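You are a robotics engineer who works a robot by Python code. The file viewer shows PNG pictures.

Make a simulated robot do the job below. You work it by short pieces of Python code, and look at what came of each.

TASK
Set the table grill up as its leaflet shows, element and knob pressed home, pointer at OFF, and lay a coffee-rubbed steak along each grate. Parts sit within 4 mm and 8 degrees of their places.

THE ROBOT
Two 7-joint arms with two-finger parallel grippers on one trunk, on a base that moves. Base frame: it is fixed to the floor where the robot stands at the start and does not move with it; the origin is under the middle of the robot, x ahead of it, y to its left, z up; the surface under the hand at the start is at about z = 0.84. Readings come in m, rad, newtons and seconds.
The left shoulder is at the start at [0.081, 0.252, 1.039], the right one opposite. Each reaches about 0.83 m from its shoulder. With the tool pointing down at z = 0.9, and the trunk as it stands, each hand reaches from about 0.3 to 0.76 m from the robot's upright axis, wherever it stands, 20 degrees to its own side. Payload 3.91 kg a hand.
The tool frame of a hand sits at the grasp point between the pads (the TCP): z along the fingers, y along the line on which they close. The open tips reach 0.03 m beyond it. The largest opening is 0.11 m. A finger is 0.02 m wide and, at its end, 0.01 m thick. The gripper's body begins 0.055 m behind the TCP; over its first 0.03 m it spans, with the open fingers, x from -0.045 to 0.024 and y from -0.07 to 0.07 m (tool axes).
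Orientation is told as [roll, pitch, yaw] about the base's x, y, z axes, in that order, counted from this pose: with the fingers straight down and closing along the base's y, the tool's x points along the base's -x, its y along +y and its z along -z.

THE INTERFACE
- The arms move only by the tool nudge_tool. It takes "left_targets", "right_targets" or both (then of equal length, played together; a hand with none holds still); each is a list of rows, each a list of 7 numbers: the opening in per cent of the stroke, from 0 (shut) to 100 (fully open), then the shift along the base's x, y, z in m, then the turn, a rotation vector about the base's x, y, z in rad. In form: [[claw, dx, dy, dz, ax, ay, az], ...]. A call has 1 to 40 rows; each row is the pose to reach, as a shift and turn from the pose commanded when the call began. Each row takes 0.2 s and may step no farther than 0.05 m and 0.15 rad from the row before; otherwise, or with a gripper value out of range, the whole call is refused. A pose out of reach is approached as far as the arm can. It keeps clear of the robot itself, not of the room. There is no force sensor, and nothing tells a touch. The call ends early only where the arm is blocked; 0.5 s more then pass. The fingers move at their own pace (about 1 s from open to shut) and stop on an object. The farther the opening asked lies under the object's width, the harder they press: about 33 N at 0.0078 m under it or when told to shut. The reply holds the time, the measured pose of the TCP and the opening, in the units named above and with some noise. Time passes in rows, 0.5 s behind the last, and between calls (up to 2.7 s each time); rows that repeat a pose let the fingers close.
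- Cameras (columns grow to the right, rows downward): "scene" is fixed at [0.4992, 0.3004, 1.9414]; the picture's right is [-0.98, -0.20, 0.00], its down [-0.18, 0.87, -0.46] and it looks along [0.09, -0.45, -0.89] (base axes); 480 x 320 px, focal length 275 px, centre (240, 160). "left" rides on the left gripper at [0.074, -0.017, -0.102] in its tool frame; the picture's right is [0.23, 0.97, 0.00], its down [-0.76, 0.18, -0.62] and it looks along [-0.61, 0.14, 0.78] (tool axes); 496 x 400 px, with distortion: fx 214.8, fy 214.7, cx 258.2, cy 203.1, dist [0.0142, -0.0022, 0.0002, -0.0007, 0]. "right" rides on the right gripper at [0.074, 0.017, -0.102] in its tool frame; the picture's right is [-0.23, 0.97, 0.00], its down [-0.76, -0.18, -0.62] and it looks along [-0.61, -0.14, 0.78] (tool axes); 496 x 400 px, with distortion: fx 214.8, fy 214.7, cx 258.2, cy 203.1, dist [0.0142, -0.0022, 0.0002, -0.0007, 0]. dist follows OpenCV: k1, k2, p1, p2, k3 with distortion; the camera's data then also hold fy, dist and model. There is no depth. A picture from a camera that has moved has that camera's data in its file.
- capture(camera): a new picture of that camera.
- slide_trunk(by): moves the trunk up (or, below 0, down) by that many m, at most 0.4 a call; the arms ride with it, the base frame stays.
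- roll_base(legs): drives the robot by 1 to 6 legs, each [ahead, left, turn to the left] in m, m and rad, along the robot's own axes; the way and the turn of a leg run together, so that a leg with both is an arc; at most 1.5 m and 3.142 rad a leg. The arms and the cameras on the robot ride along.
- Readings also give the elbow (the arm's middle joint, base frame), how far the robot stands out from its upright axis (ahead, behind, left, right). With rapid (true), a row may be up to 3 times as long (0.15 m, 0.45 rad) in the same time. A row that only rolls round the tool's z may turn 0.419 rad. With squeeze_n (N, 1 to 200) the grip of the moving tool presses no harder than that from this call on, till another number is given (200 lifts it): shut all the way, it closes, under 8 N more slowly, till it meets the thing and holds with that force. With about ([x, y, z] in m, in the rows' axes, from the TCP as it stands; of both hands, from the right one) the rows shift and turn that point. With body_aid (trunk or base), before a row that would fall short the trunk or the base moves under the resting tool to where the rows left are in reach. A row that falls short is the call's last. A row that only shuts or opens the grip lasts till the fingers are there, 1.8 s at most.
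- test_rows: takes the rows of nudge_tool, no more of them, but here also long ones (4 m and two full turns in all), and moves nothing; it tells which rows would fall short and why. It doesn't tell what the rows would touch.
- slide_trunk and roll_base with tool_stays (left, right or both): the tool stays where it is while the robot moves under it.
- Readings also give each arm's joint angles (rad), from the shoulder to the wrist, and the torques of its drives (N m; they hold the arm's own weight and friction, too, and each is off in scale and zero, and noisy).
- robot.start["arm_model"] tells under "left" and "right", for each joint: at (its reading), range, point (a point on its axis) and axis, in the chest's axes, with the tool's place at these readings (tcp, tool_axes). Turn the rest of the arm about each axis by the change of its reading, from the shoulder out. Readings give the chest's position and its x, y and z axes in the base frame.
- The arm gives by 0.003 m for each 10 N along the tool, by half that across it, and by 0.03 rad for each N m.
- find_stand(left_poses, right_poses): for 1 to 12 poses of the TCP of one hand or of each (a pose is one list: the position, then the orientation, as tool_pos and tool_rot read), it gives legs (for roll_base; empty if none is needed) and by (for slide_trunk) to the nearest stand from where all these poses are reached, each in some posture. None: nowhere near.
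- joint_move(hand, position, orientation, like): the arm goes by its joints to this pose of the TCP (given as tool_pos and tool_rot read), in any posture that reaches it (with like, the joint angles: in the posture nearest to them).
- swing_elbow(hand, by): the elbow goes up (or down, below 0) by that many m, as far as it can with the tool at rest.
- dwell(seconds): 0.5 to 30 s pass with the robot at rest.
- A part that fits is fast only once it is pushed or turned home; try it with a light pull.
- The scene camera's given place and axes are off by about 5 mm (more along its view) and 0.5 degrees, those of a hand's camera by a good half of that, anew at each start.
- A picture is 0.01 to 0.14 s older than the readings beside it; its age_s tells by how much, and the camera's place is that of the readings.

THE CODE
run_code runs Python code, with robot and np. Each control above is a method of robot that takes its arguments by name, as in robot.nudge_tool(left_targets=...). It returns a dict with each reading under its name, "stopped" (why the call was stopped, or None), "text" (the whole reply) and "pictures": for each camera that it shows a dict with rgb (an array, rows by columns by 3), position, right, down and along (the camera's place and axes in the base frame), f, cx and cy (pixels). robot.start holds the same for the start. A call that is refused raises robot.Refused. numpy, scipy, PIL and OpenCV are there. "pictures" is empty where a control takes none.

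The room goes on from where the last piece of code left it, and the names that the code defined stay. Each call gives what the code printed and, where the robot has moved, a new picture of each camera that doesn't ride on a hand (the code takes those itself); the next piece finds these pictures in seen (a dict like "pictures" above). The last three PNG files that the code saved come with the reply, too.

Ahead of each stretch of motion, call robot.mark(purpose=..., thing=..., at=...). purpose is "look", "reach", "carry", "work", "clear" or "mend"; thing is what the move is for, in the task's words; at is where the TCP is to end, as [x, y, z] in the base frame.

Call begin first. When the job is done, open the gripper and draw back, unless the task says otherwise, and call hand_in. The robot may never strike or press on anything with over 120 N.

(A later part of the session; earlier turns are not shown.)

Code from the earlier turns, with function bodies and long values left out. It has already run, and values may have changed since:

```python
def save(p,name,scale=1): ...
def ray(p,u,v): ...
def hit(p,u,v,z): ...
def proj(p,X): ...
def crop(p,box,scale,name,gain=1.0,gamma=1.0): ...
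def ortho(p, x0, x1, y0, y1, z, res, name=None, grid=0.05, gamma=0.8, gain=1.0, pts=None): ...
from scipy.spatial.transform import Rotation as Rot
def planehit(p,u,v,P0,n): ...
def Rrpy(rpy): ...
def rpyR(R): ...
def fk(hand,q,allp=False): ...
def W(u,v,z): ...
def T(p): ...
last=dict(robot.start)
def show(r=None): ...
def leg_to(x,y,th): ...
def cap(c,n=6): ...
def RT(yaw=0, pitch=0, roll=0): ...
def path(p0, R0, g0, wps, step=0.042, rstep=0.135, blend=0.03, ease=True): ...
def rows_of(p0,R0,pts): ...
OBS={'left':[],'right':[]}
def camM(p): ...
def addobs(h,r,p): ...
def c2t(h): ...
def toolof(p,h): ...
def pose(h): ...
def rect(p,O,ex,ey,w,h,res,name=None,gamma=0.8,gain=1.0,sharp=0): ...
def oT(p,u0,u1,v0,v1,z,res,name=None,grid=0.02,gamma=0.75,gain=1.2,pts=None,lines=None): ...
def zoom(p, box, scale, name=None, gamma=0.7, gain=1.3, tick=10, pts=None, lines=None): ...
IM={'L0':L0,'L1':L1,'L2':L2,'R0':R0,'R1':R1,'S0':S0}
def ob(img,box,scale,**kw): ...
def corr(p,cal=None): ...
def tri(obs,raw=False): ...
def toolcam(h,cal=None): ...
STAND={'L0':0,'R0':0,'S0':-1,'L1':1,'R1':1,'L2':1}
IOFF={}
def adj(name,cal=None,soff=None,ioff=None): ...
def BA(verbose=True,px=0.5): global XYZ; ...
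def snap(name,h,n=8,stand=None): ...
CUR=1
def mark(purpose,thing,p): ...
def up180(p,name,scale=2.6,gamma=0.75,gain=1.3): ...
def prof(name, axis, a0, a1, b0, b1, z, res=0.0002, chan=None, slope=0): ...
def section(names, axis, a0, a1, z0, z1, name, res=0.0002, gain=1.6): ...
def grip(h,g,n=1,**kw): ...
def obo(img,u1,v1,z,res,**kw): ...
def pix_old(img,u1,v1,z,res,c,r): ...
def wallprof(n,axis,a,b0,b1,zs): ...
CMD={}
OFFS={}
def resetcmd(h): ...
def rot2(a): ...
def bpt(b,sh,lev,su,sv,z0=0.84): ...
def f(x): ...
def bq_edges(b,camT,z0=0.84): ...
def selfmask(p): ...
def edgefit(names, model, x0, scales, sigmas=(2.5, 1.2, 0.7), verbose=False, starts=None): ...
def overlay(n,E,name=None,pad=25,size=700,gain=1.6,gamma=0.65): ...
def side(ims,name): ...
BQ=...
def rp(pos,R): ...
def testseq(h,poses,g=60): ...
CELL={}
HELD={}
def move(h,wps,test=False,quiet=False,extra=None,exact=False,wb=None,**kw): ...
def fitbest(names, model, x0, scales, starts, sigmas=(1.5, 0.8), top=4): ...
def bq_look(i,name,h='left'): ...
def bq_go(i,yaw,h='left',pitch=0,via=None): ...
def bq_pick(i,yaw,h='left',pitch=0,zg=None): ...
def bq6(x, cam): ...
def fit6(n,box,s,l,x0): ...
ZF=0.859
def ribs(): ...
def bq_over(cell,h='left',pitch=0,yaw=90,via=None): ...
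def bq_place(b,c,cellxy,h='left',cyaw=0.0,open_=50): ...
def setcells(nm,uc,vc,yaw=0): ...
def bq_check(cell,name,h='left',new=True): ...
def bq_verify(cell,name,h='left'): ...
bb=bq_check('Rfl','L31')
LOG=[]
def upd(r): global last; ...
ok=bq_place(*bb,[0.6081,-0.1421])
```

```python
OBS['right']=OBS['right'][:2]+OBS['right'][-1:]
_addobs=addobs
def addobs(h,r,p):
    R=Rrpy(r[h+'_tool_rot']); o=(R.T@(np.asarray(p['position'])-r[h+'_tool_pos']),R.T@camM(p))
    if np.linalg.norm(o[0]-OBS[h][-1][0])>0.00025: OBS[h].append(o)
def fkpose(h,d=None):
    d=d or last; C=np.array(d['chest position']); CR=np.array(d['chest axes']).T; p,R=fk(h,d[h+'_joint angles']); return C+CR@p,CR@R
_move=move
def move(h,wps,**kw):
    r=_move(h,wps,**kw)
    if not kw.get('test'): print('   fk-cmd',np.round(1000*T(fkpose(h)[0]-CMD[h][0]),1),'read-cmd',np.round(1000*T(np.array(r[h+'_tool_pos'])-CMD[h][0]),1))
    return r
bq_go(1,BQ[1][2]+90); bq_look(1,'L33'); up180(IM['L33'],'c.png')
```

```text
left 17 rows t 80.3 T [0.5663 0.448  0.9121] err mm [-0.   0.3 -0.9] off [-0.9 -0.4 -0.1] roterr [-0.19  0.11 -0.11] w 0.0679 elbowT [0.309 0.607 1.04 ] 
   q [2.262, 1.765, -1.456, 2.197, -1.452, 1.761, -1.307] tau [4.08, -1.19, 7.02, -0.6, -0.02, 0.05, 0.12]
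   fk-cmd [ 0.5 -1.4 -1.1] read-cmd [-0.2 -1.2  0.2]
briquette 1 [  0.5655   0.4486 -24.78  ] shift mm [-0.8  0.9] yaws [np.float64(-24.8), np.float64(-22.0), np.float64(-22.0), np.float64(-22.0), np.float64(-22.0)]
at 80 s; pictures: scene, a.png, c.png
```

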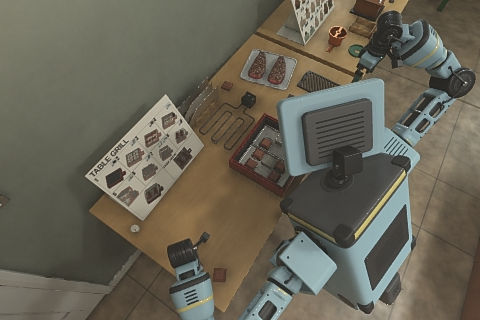

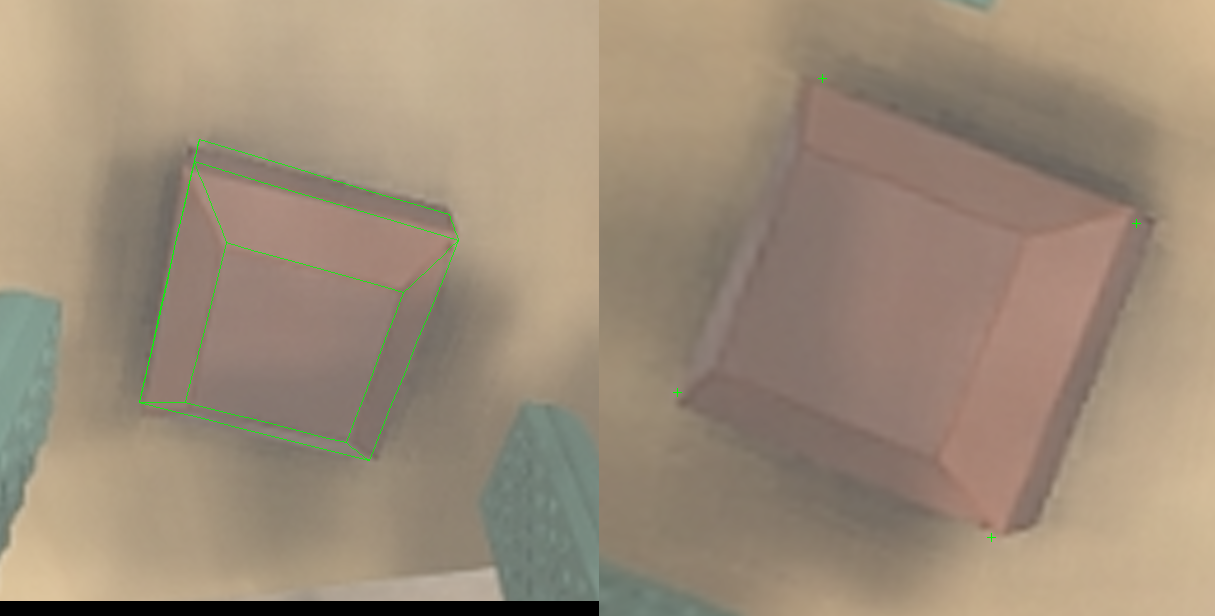

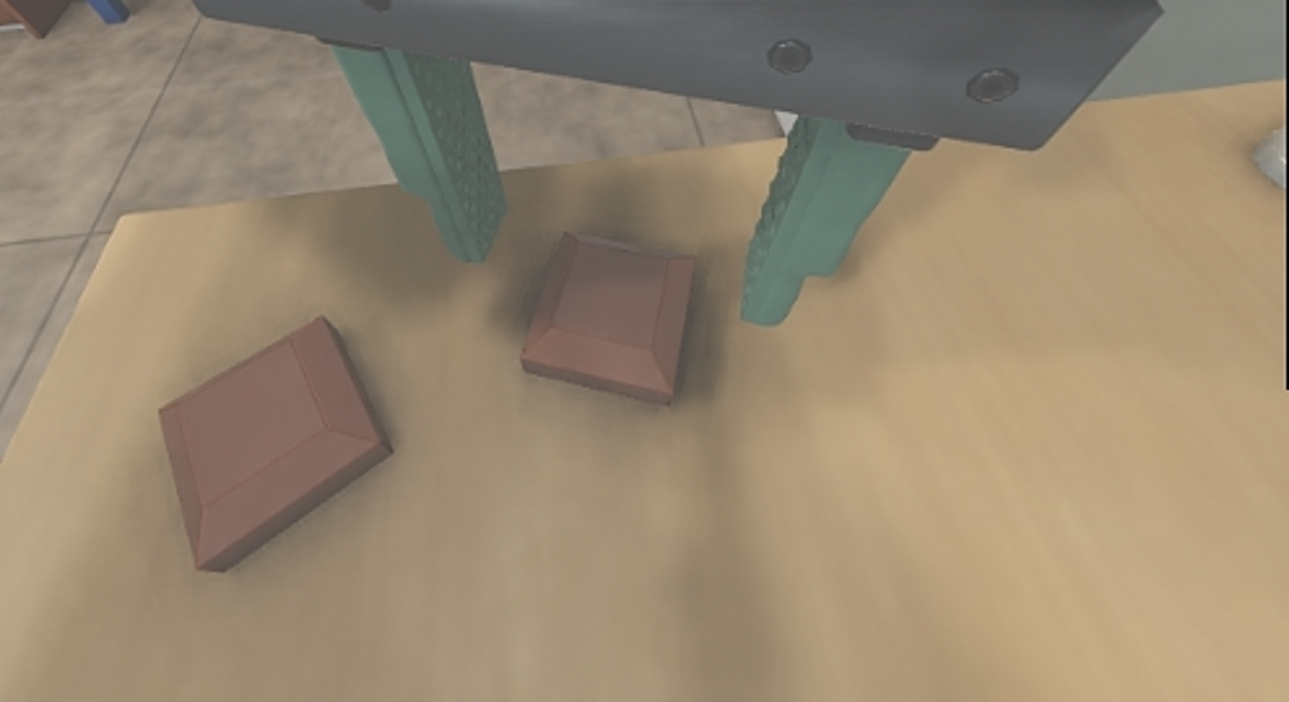

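```python
def fitbest(names,model,x0,scales,starts,sigmas=(1.5,0.8),top=4):
    res=[edgefit(names,model,np.array(x0)+np.array(s),scales,sigmas=sigmas) for s in starts]
    return np.median(res,0),res
b,res=fitbest(['L33'],bq_edges,[0.5657,0.4488,-21.8],[0.001,0.001,2],[(0,0,0),(0,0,1),(0,0,-1)],sigmas=(0.9,0.7)); print(b); BQ[1]=list(b)
b,res=fitbest(['L33'],bq_edges,BQ[0],[0.001,0.001,2],[(0,0,0),(0,0,2),(0,0,-2)],sigmas=(1.5,0.7)); print(b); BQ[0]=list(b)
setcells('R',0.5497,-0.1730)
bq_pick(1,BQ[1][2]+90); bq_over('Rnl',via=[W(0.555,0.25,0.962)]); bb=bq_check('Rnl','L34')
```

```text
[  0.56546157   0.4486284  -22.02422127]
[ 0.46681805  0.42778215 28.40038685]
left 3 rows t 81.4 T [0.5658 0.4485 0.8742] err mm [ 0.3 -0.2 -0.8] off [-0.3 -0.6 -0.2] roterr [-0.05  0.3  -0.16] w 0.0601 elbowT [0.301 0.605 1.041] 
   q [2.192, 1.789, -1.52, 2.217, -1.522, 1.648, -1.328] tau [4.05, 0.33, 7.54, -0.29, -0.02, -0.02, 0.06]
   fk-cmd [ 0.1 -0.6 -0.3] read-cmd [ 0.1 -0.4  0.3]
left grip 0 w 0.0448 t 82.3 None
in hand [-0.0002  0.      0.034 ] moved on closing [-0.1 -0.1 -0.2]
left 19 rows t 86.6 T [ 0.4907 -0.1435  0.9066] err mm [-1.3 -1.3  1.6] off [-1.8 -1.7  2. ] roterr [-0.08 -0.07 -0.09] w 0.0448 elbowT [0.582 0.15  1.097] 
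   q [2.337, -0.079, -1.562, 1.693, -1.395, 1.545, 0.398] tau [15.12, 2.94, 8.2, -1.1, -0.04, -0.06, 0.08]
   fk-cmd [0.4 0.1 2.1] read-cmd [ 0.6 -0.3  1.2]
held briquette predicted [ 0.4908 -0.1433  0.8731] -0.1 seen [ 0.4906 -0.1441  0.6525] cell [ 0.492 -0.142]
at 87 s; pictures: scene, a.png
```

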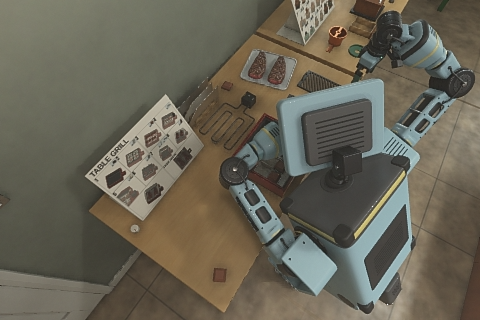

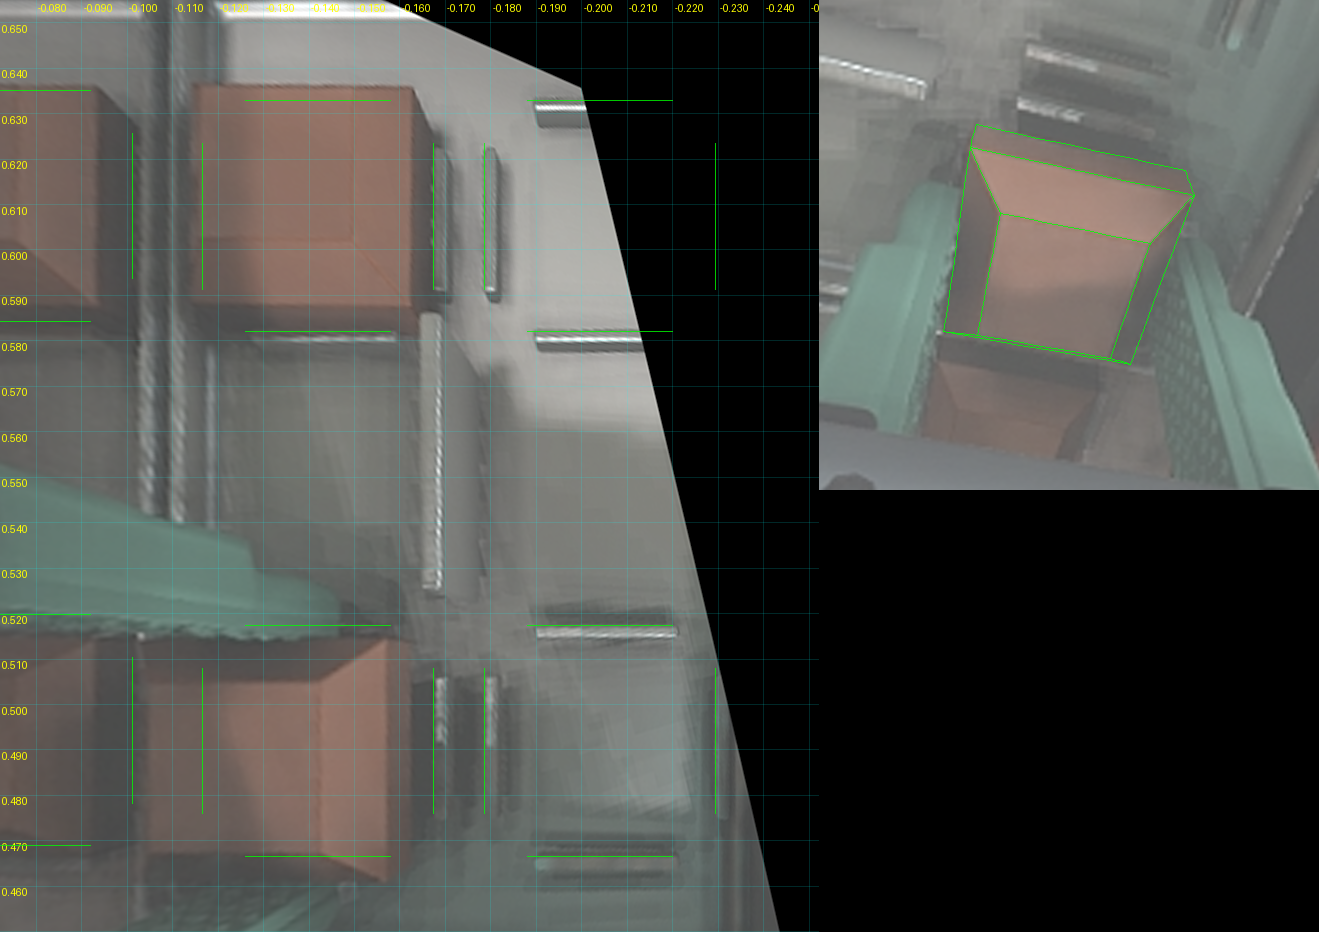

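```python
def campose(h): return toolof(robot.capture(camera=h)['pictures'][h],h)
def pose(h):
    p,R=campose(h); p2=np.array(last[h+'_tool_pos']); R2=Rrpy(last[h+'_tool_rot'])
    return (p+p2)/2,Rot.from_matrix([R,R2]).mean().as_matrix()
def snap(name,h,n=8,stand=None):
    p=cap(h,n); pc,Rc=toolof(p,h); pf,Rf=pose(h); t,Rct=c2t(h)
    p['position']=pf+Rf@t; p['right'],p['down'],p['along']=(Rf@Rct).T
    IM[name]=p; STAND[name]=CUR if stand is None else stand; IOFF.pop(name,None); return p
def bq_place(b,c,cellxy,h='left',cyaw=0.0,open_=50):
    # sideways: the shift seen in one picture, put on the commanded pose
    pt,Rt=pose(h); Rz=Rot.from_euler('z',np.radians(cyaw-b[2])).as_matrix()
    o=Rt@HELD[h]; d=W(cellxy[0]-b[0],cellxy[1]-b[1],0)+(o-Rz@o); d[2]=ZF+0.0003-(pt+o)[2]-0.0005
    tp=pt+d; R=Rz@Rt
    move(h,[(tp+[0,0,0.007],R,0,0.01),(tp,R,0,0.008)],wb=1.0)
    dz=pose(h)[0][2]-tp[2]
    if dz>0.0027: print('HIGH by',dz,'- not released'); OFFS[h]=OFFS[h][:-1]; return False
    mark('clear','a briquette',tp+[0,0,0.06]); grip(h,open_); return True
ok=bq_place(*bb,[0.4906,-0.1437])
if ok: bq_verify('Rnl','L35')
```

```text
left 3 rows t 87.6 T [ 0.492  -0.1423  0.8939] err mm [0.1 0.1 1.1] off [-0.5 -0.9  2.7] roterr [-0.06 -0.03  0.18] w 0.0448 elbowT [0.585 0.151 1.094] 
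   q [2.327, -0.077, -1.59, 1.698, -1.407, 1.515, 0.389] tau [14.5, 1.77, 7.25, -0.85, 0.2, 0.06, 0.06]
   fk-cmd [ 0.8 -0.5  3.2] read-cmd [-1.  -0.8  2.4]
left grip 50 w 0.0551 t 88.2 None
placed Rnl [ 0.493  -0.1429  0.8599 -0.216  -0.4808 -0.2481] flat fit [ 0.4929 -0.1424 -0.2356] off mm [ 0.9 -0.4]
at 88 s; pictures: scene, b.png
```

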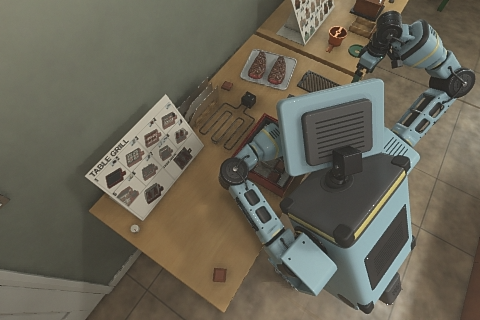

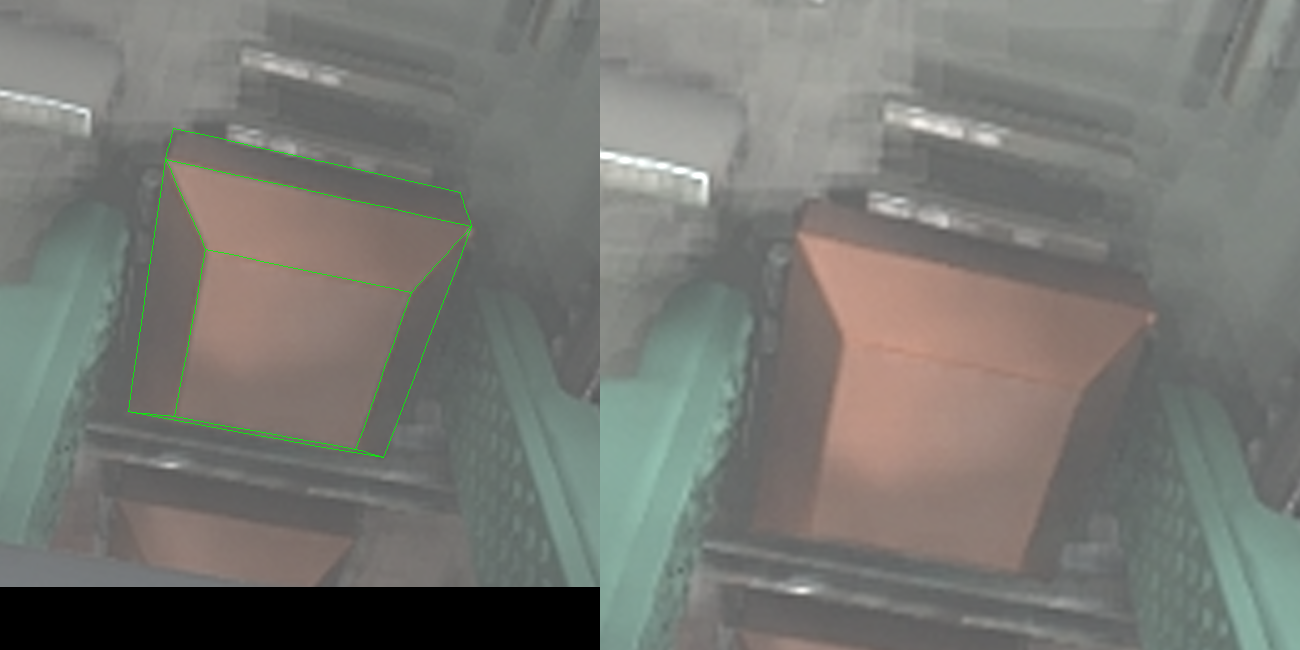

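```python
b=BQ[0]
for pi in (-9,-12,-15):
    R1_=RT(b[2]+90,pi); g=W(b[0],b[1],0.846)-R1_[:,2]*0.03; R2=RT(90,pi)
    for cell in ('Rnr','Rfr'):
        t=W(*CELL[cell],0.865)-R2[:,2]*0.03
        print(pi,cell,testseq('left',[(W(0.495,-0.13,0.957),RT(90)),(W(0.56,0.25,0.96),RT(105,pi*0.6)),(g+[0,0,0.04],R1_),(g,R1_),(g+[0,0,0.06],R1_),(W(0.56,0.25,0.962),RT(105,pi)),(t+[0,0,0.065],R2),(t,R2)]))
```

```text
-9 Rnr every row is in reach
-9 Rfr every row is in reach
-12 Rnr every row is in reach
-12 Rfr every row is in reach
-15 Rnr every row is in reach
-15 Rfr every row is in reach
at 88 s; pictures: scene
```

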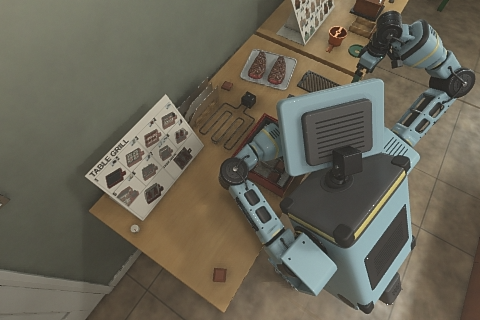

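```python
ZG=0.876
bq_go(0,BQ[0][2]+90,pitch=-10,via=[W(0.555,0.25,0.957)]); bq_look(0,'L36')
```

```text
Traceback (most recent call last):
  File "code66", line 3, in <module>
    bq_go(0,BQ[0][2]+90,pitch=-10,via=[W(0.555,0.25,0.957)]); bq_look(0,'L36')
    ~~~~~^^^^^^^^^^^^^^^^^^^^^^^^^^^^^^^^^^^^^^^^^^^^^^^^^^^
  File "code43", line 45, in bq_go
    move(h,w)
    ~~~~^^^^^
  File "code62", line 11, in move
    r=_move(h,wps,**kw)
  File "code43", line 15, in move
    if 'every row is in reach' not in t: raise RuntimeError('not moved: '+t)
                                         ^^^^^^^^^^^^^^^^^^^^^^^^^^^^^^^^^^^
RuntimeError: not moved: left hand would fall short: row 15, 16, 17 (row 15: joint 4 at its end (1 is at the shoulder); short by 0.029 m and 0.035 rad; another posture of the arm reaches the last pose; with body_aid the robot looks for a place from which the rows are in reach)
at 88 s; pictures: scene
```

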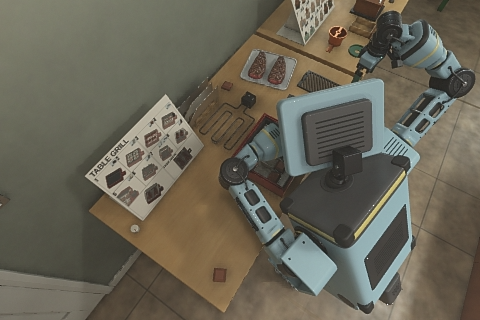

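```python
b=BQ[0]; R1_=RT(b[2]+90,-10); g=W(b[0],b[1],ZG-0.03)-R1_[:,2]*0.03; p0,R0_=pose('left')
mark('reach','a briquette',g)
w=[(p0+[0,0,0.035],R0_,50,0.035),(W(0.497,-0.13,0.957),R0_,56),(W(0.56,0.15,0.96),RT(100,-4),62),(W(0.565,0.29,0.955),RT(107,-7),62),(W(0.53,0.40,0.94),RT(114,-9),62),(g+[0,0,0.038],R1_,62,0.035)]
move('left',w); bq_look(0,'L36')
```

```text
left 18 rows t 92.2 T [0.4638 0.4329 0.9138] err mm [-0.6  0.5  0.2] off [-1.2  0.2  1.4] roterr [-0.02  0.15  0.11] w 0.0683 elbowT [0.183 0.588 1.011] 
   q [2.346, 2.154, -1.412, 2.487, -1.292, 1.691, -0.504] tau [-1.85, -1.28, 5.92, -0.95, 0.12, -0.14, 0.05]
   fk-cmd [-1.1 -0.   0.9] read-cmd [-1.7  0.2  1.8]
briquette 0 [ 0.4667  0.4273 28.4921] shift mm [-0.1 -0.5] yaws [np.float64(28.5), np.float64(28.5), np.float64(28.5), np.float64(28.5), np.float64(28.5)]
at 92 s; pictures: scene, a.png
```

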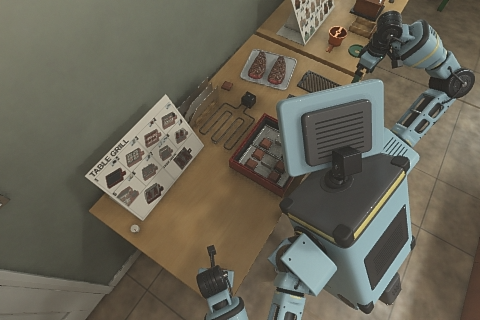

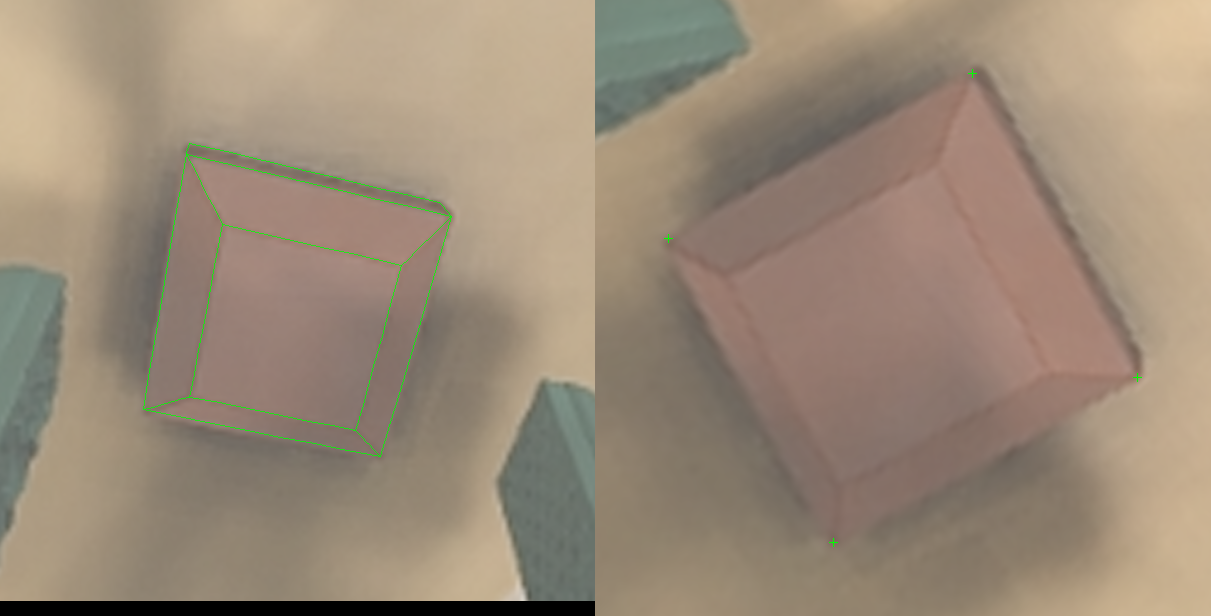

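```python
PI=-11.5
bq_pick(0,BQ[0][2]+90,pitch=PI)
pg,Rg=pose('left'); R=RT(90,PI); tp=W(*CELL['Rnr'],ZF)-R@HELD['left']; mark('carry','a briquette',tp)
w=[(pg+W(0.01,0,0.035),Rg,0,0.03),(W(0.53,0.40,0.945),RT(114,PI),0),(W(0.57,0.29,0.962),RT(107,PI),0),(W(0.56,0.15,0.964),RT(100,PI),0),(np.r_[(tp+W(0.002,0.008,0))[:2],0.96],R,0),(tp+[0,0,0.045],R,0,0.035),(tp+[0,0,0.012],R,0,0.02)]
move('left',w); bb=bq_check('Rnr','L37')
```

```text
left 3 rows t 93.8 T [0.4641 0.4316 0.8742] err mm [ 0.2 -1.  -1.2] off [-0.6 -1.2  0.1] roterr [ 0.13  0.16 -0.09] w 0.0605 elbowT [0.166 0.588 1.009] 
   q [2.368, 2.206, -1.628, 2.508, -1.447, 1.578, -0.557] tau [-2.14, -2.86, 6.33, -0.32, 0.24, -0.12, 0.05]
   fk-cmd [ 0.3  0.4 -0.4] read-cmd [-0.5 -0.3 -0.3]
left grip 0 w 0.045 t 94.8 None
in hand [-0.0017  0.      0.0344] moved on closing [-0.   0.  -0.1]
left 21 rows t 99.4 T [ 0.4927 -0.1999  0.9039] err mm [ 0.7 -1.1 -1.1] off [-0.  -1.6 -0.3] roterr [ 0.06 -0.07  0.1 ] w 0.045 elbowT [0.575 0.134 1.102] 
   q [2.325, -0.134, -1.597, 1.613, -1.475, 1.33, 0.382] tau [16.25, 1.79, 8.73, -1.5, 0.03, -0.1, 0.08]
   fk-cmd [ 1.   0.  -0.7] read-cmd [ 0.2 -1.7  0.1]
held briquette predicted [ 0.4928 -0.2051  0.8704] 0.1 seen [ 0.4929 -0.206   0.3767] cell [ 0.492 -0.204]
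at 99 s; pictures: scene, a.png
```

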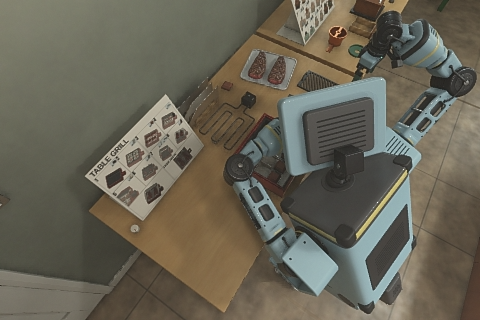

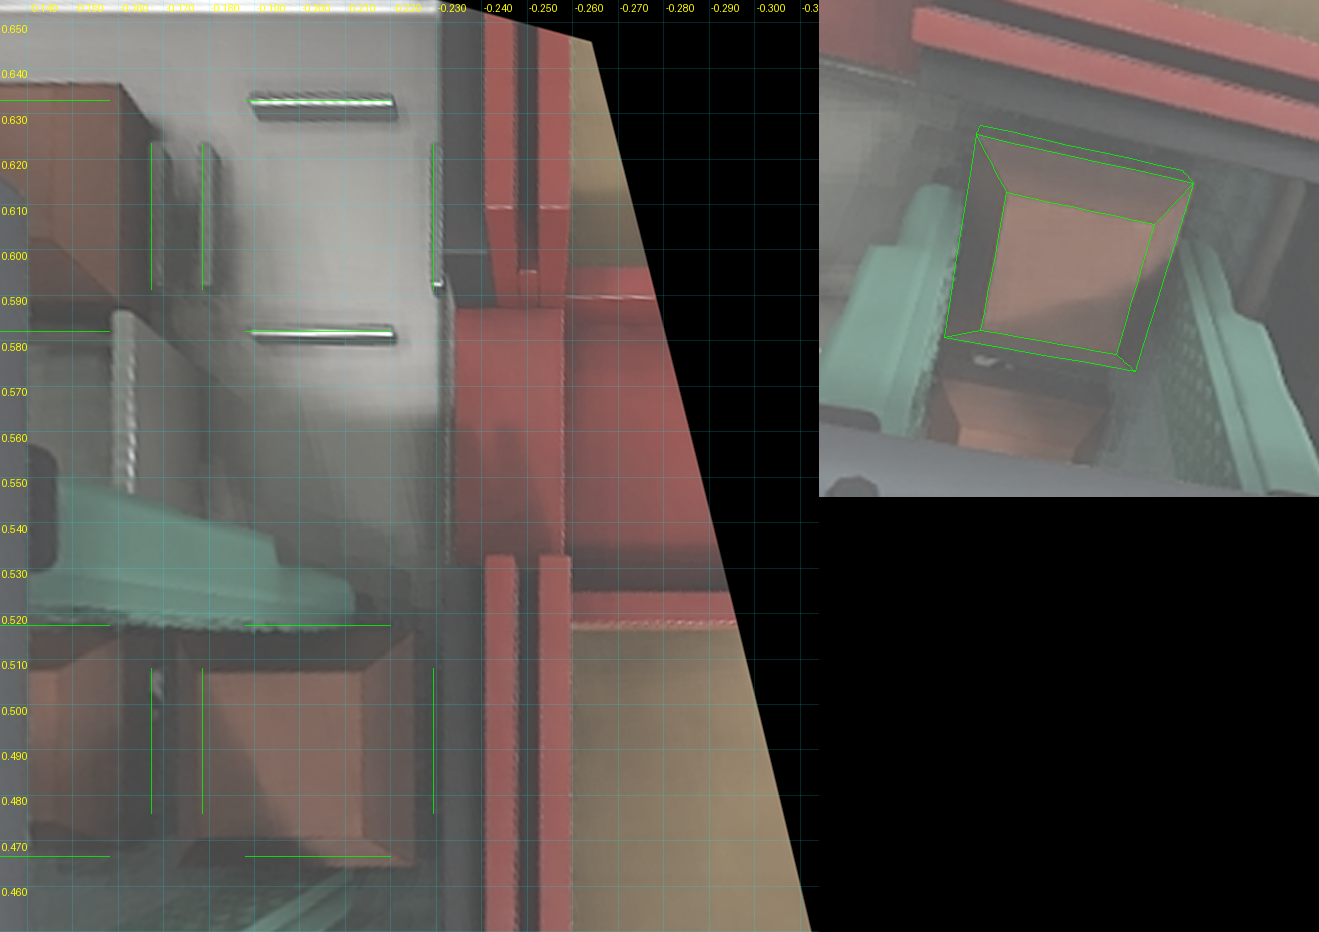

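```python
ok=bq_place(*bb,[0.4918,-0.2044])
if ok: bq_verify('Rnr','L38')
```

```text
left 3 rows t 100.3 T [ 0.4917 -0.1975  0.8959] err mm [-0.   0.7  3. ] off [-0.  -0.9  2.7] roterr [ 0.02  0.06 -0.11] w 0.045 elbowT [0.579 0.136 1.097] 
   q [2.311, -0.131, -1.611, 1.623, -1.489, 1.316, 0.38] tau [14.33, 2.38, 7.5, -1.47, -0.01, -0.26, -0.05]
   fk-cmd [ 1.3 -0.3  1.2] read-cmd [ 0.7 -0.9  2.9]
HIGH by 0.0030367743477932585 - not released
at 100 s; pictures: scene
```

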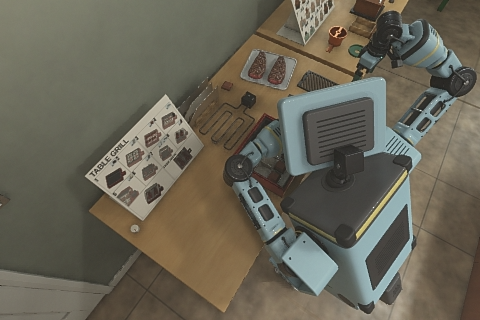

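```python
bb=bq_check('Rnr','L38')
```

```text
held briquette predicted [ 0.4916 -0.2027  0.8623] -0.4 seen [ 0.4917 -0.2037 -0.4144] cell [ 0.492 -0.204]
at 100 s; pictures: a.png
```

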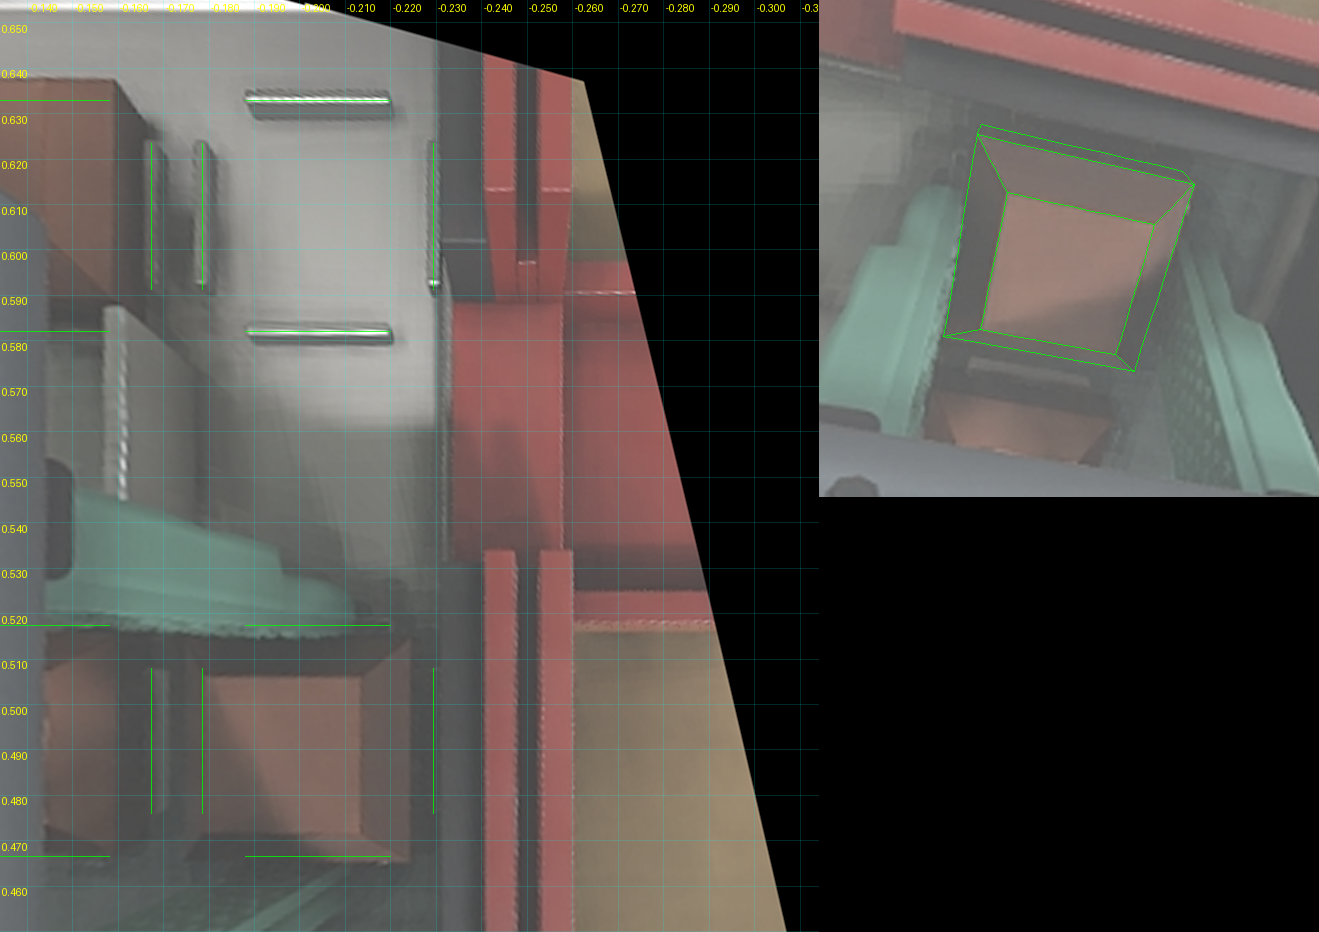

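```python
mark('clear','a briquette',pose('left')[0]+[0,0,0.06]); grip('left',50); bq_verify('Rnr','L39')
zoom(IM['L3'],(440,100,496,170),12,'a.png',gain=1.6); zoom(IM['L1'],(440,205,485,245),16,'c.png',gain=1.4)
```

```text
left grip 50 w 0.0552 t 100.9 None
placed Rnr [ 0.4915 -0.2022  0.8593 -0.3739  5.5046  1.1211] flat fit [ 0.4917 -0.2036 -0.3851] off mm [-0.3  0.4]
at 101 s; pictures: scene, b.png, a.png, c.png
```

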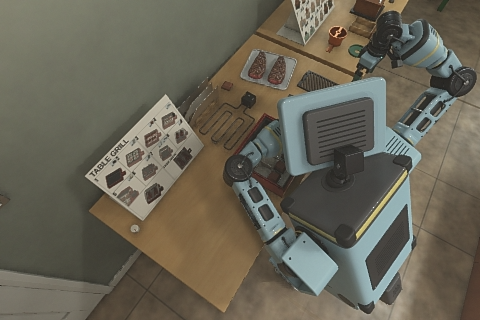

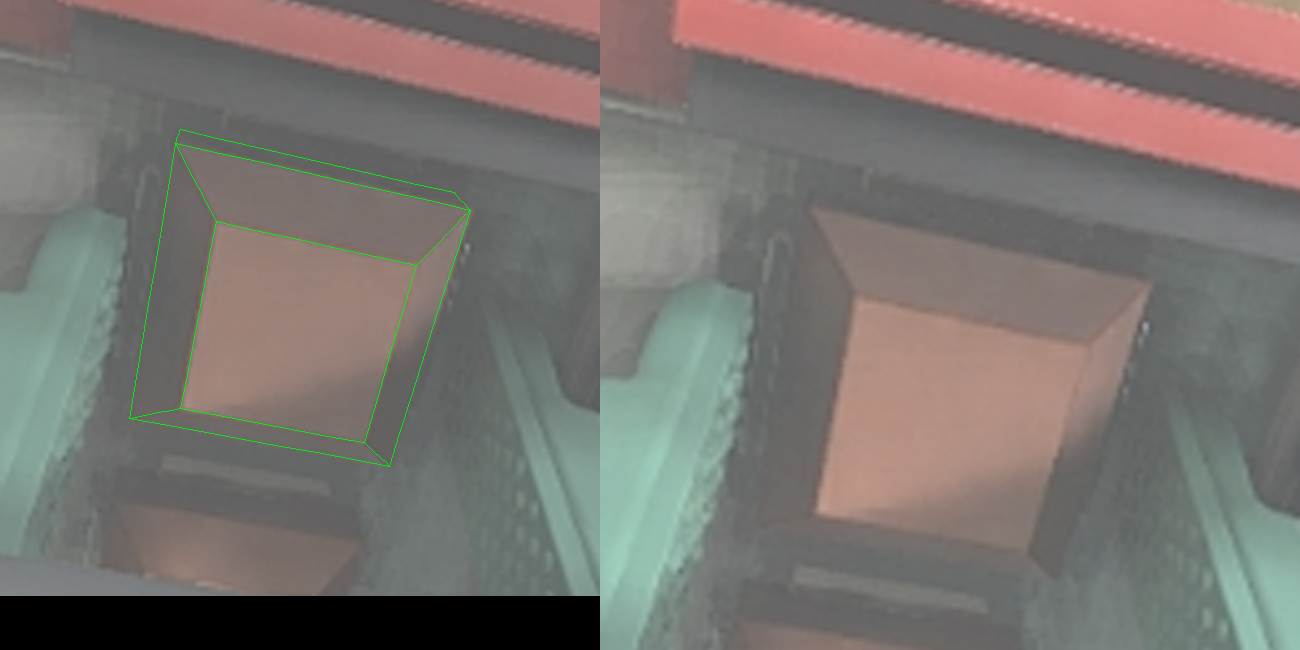

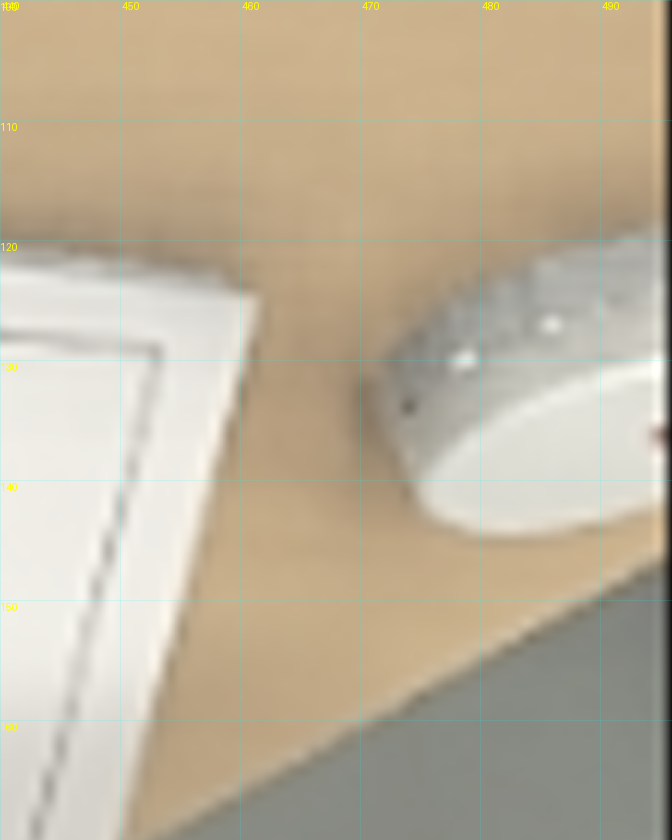

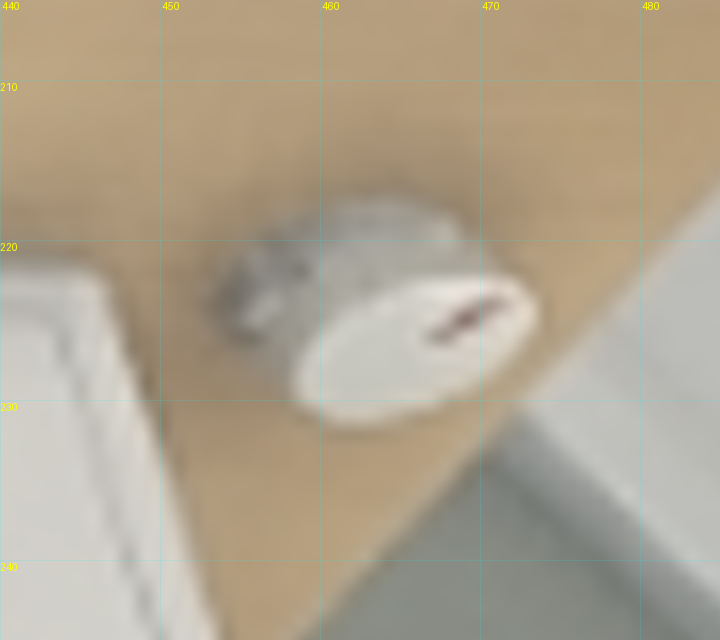

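```python
oT(adj('R0'),0.38,0.70,-0.72,-0.32,0.851,0.0003,'a.png',grid=0.02,gain=1.8)
oT(adj('L7'),0.46,0.70,-0.48,-0.30,0.851,0.00022,'b.png',grid=0.01,gain=2.0)
oT(adj('R1'),0.38,0.70,-0.72,-0.32,0.851,0.0003,'c.png',grid=0.02,gain=2.2)
```

```text
at 101 s; pictures: a.png, b.png, c.png
```

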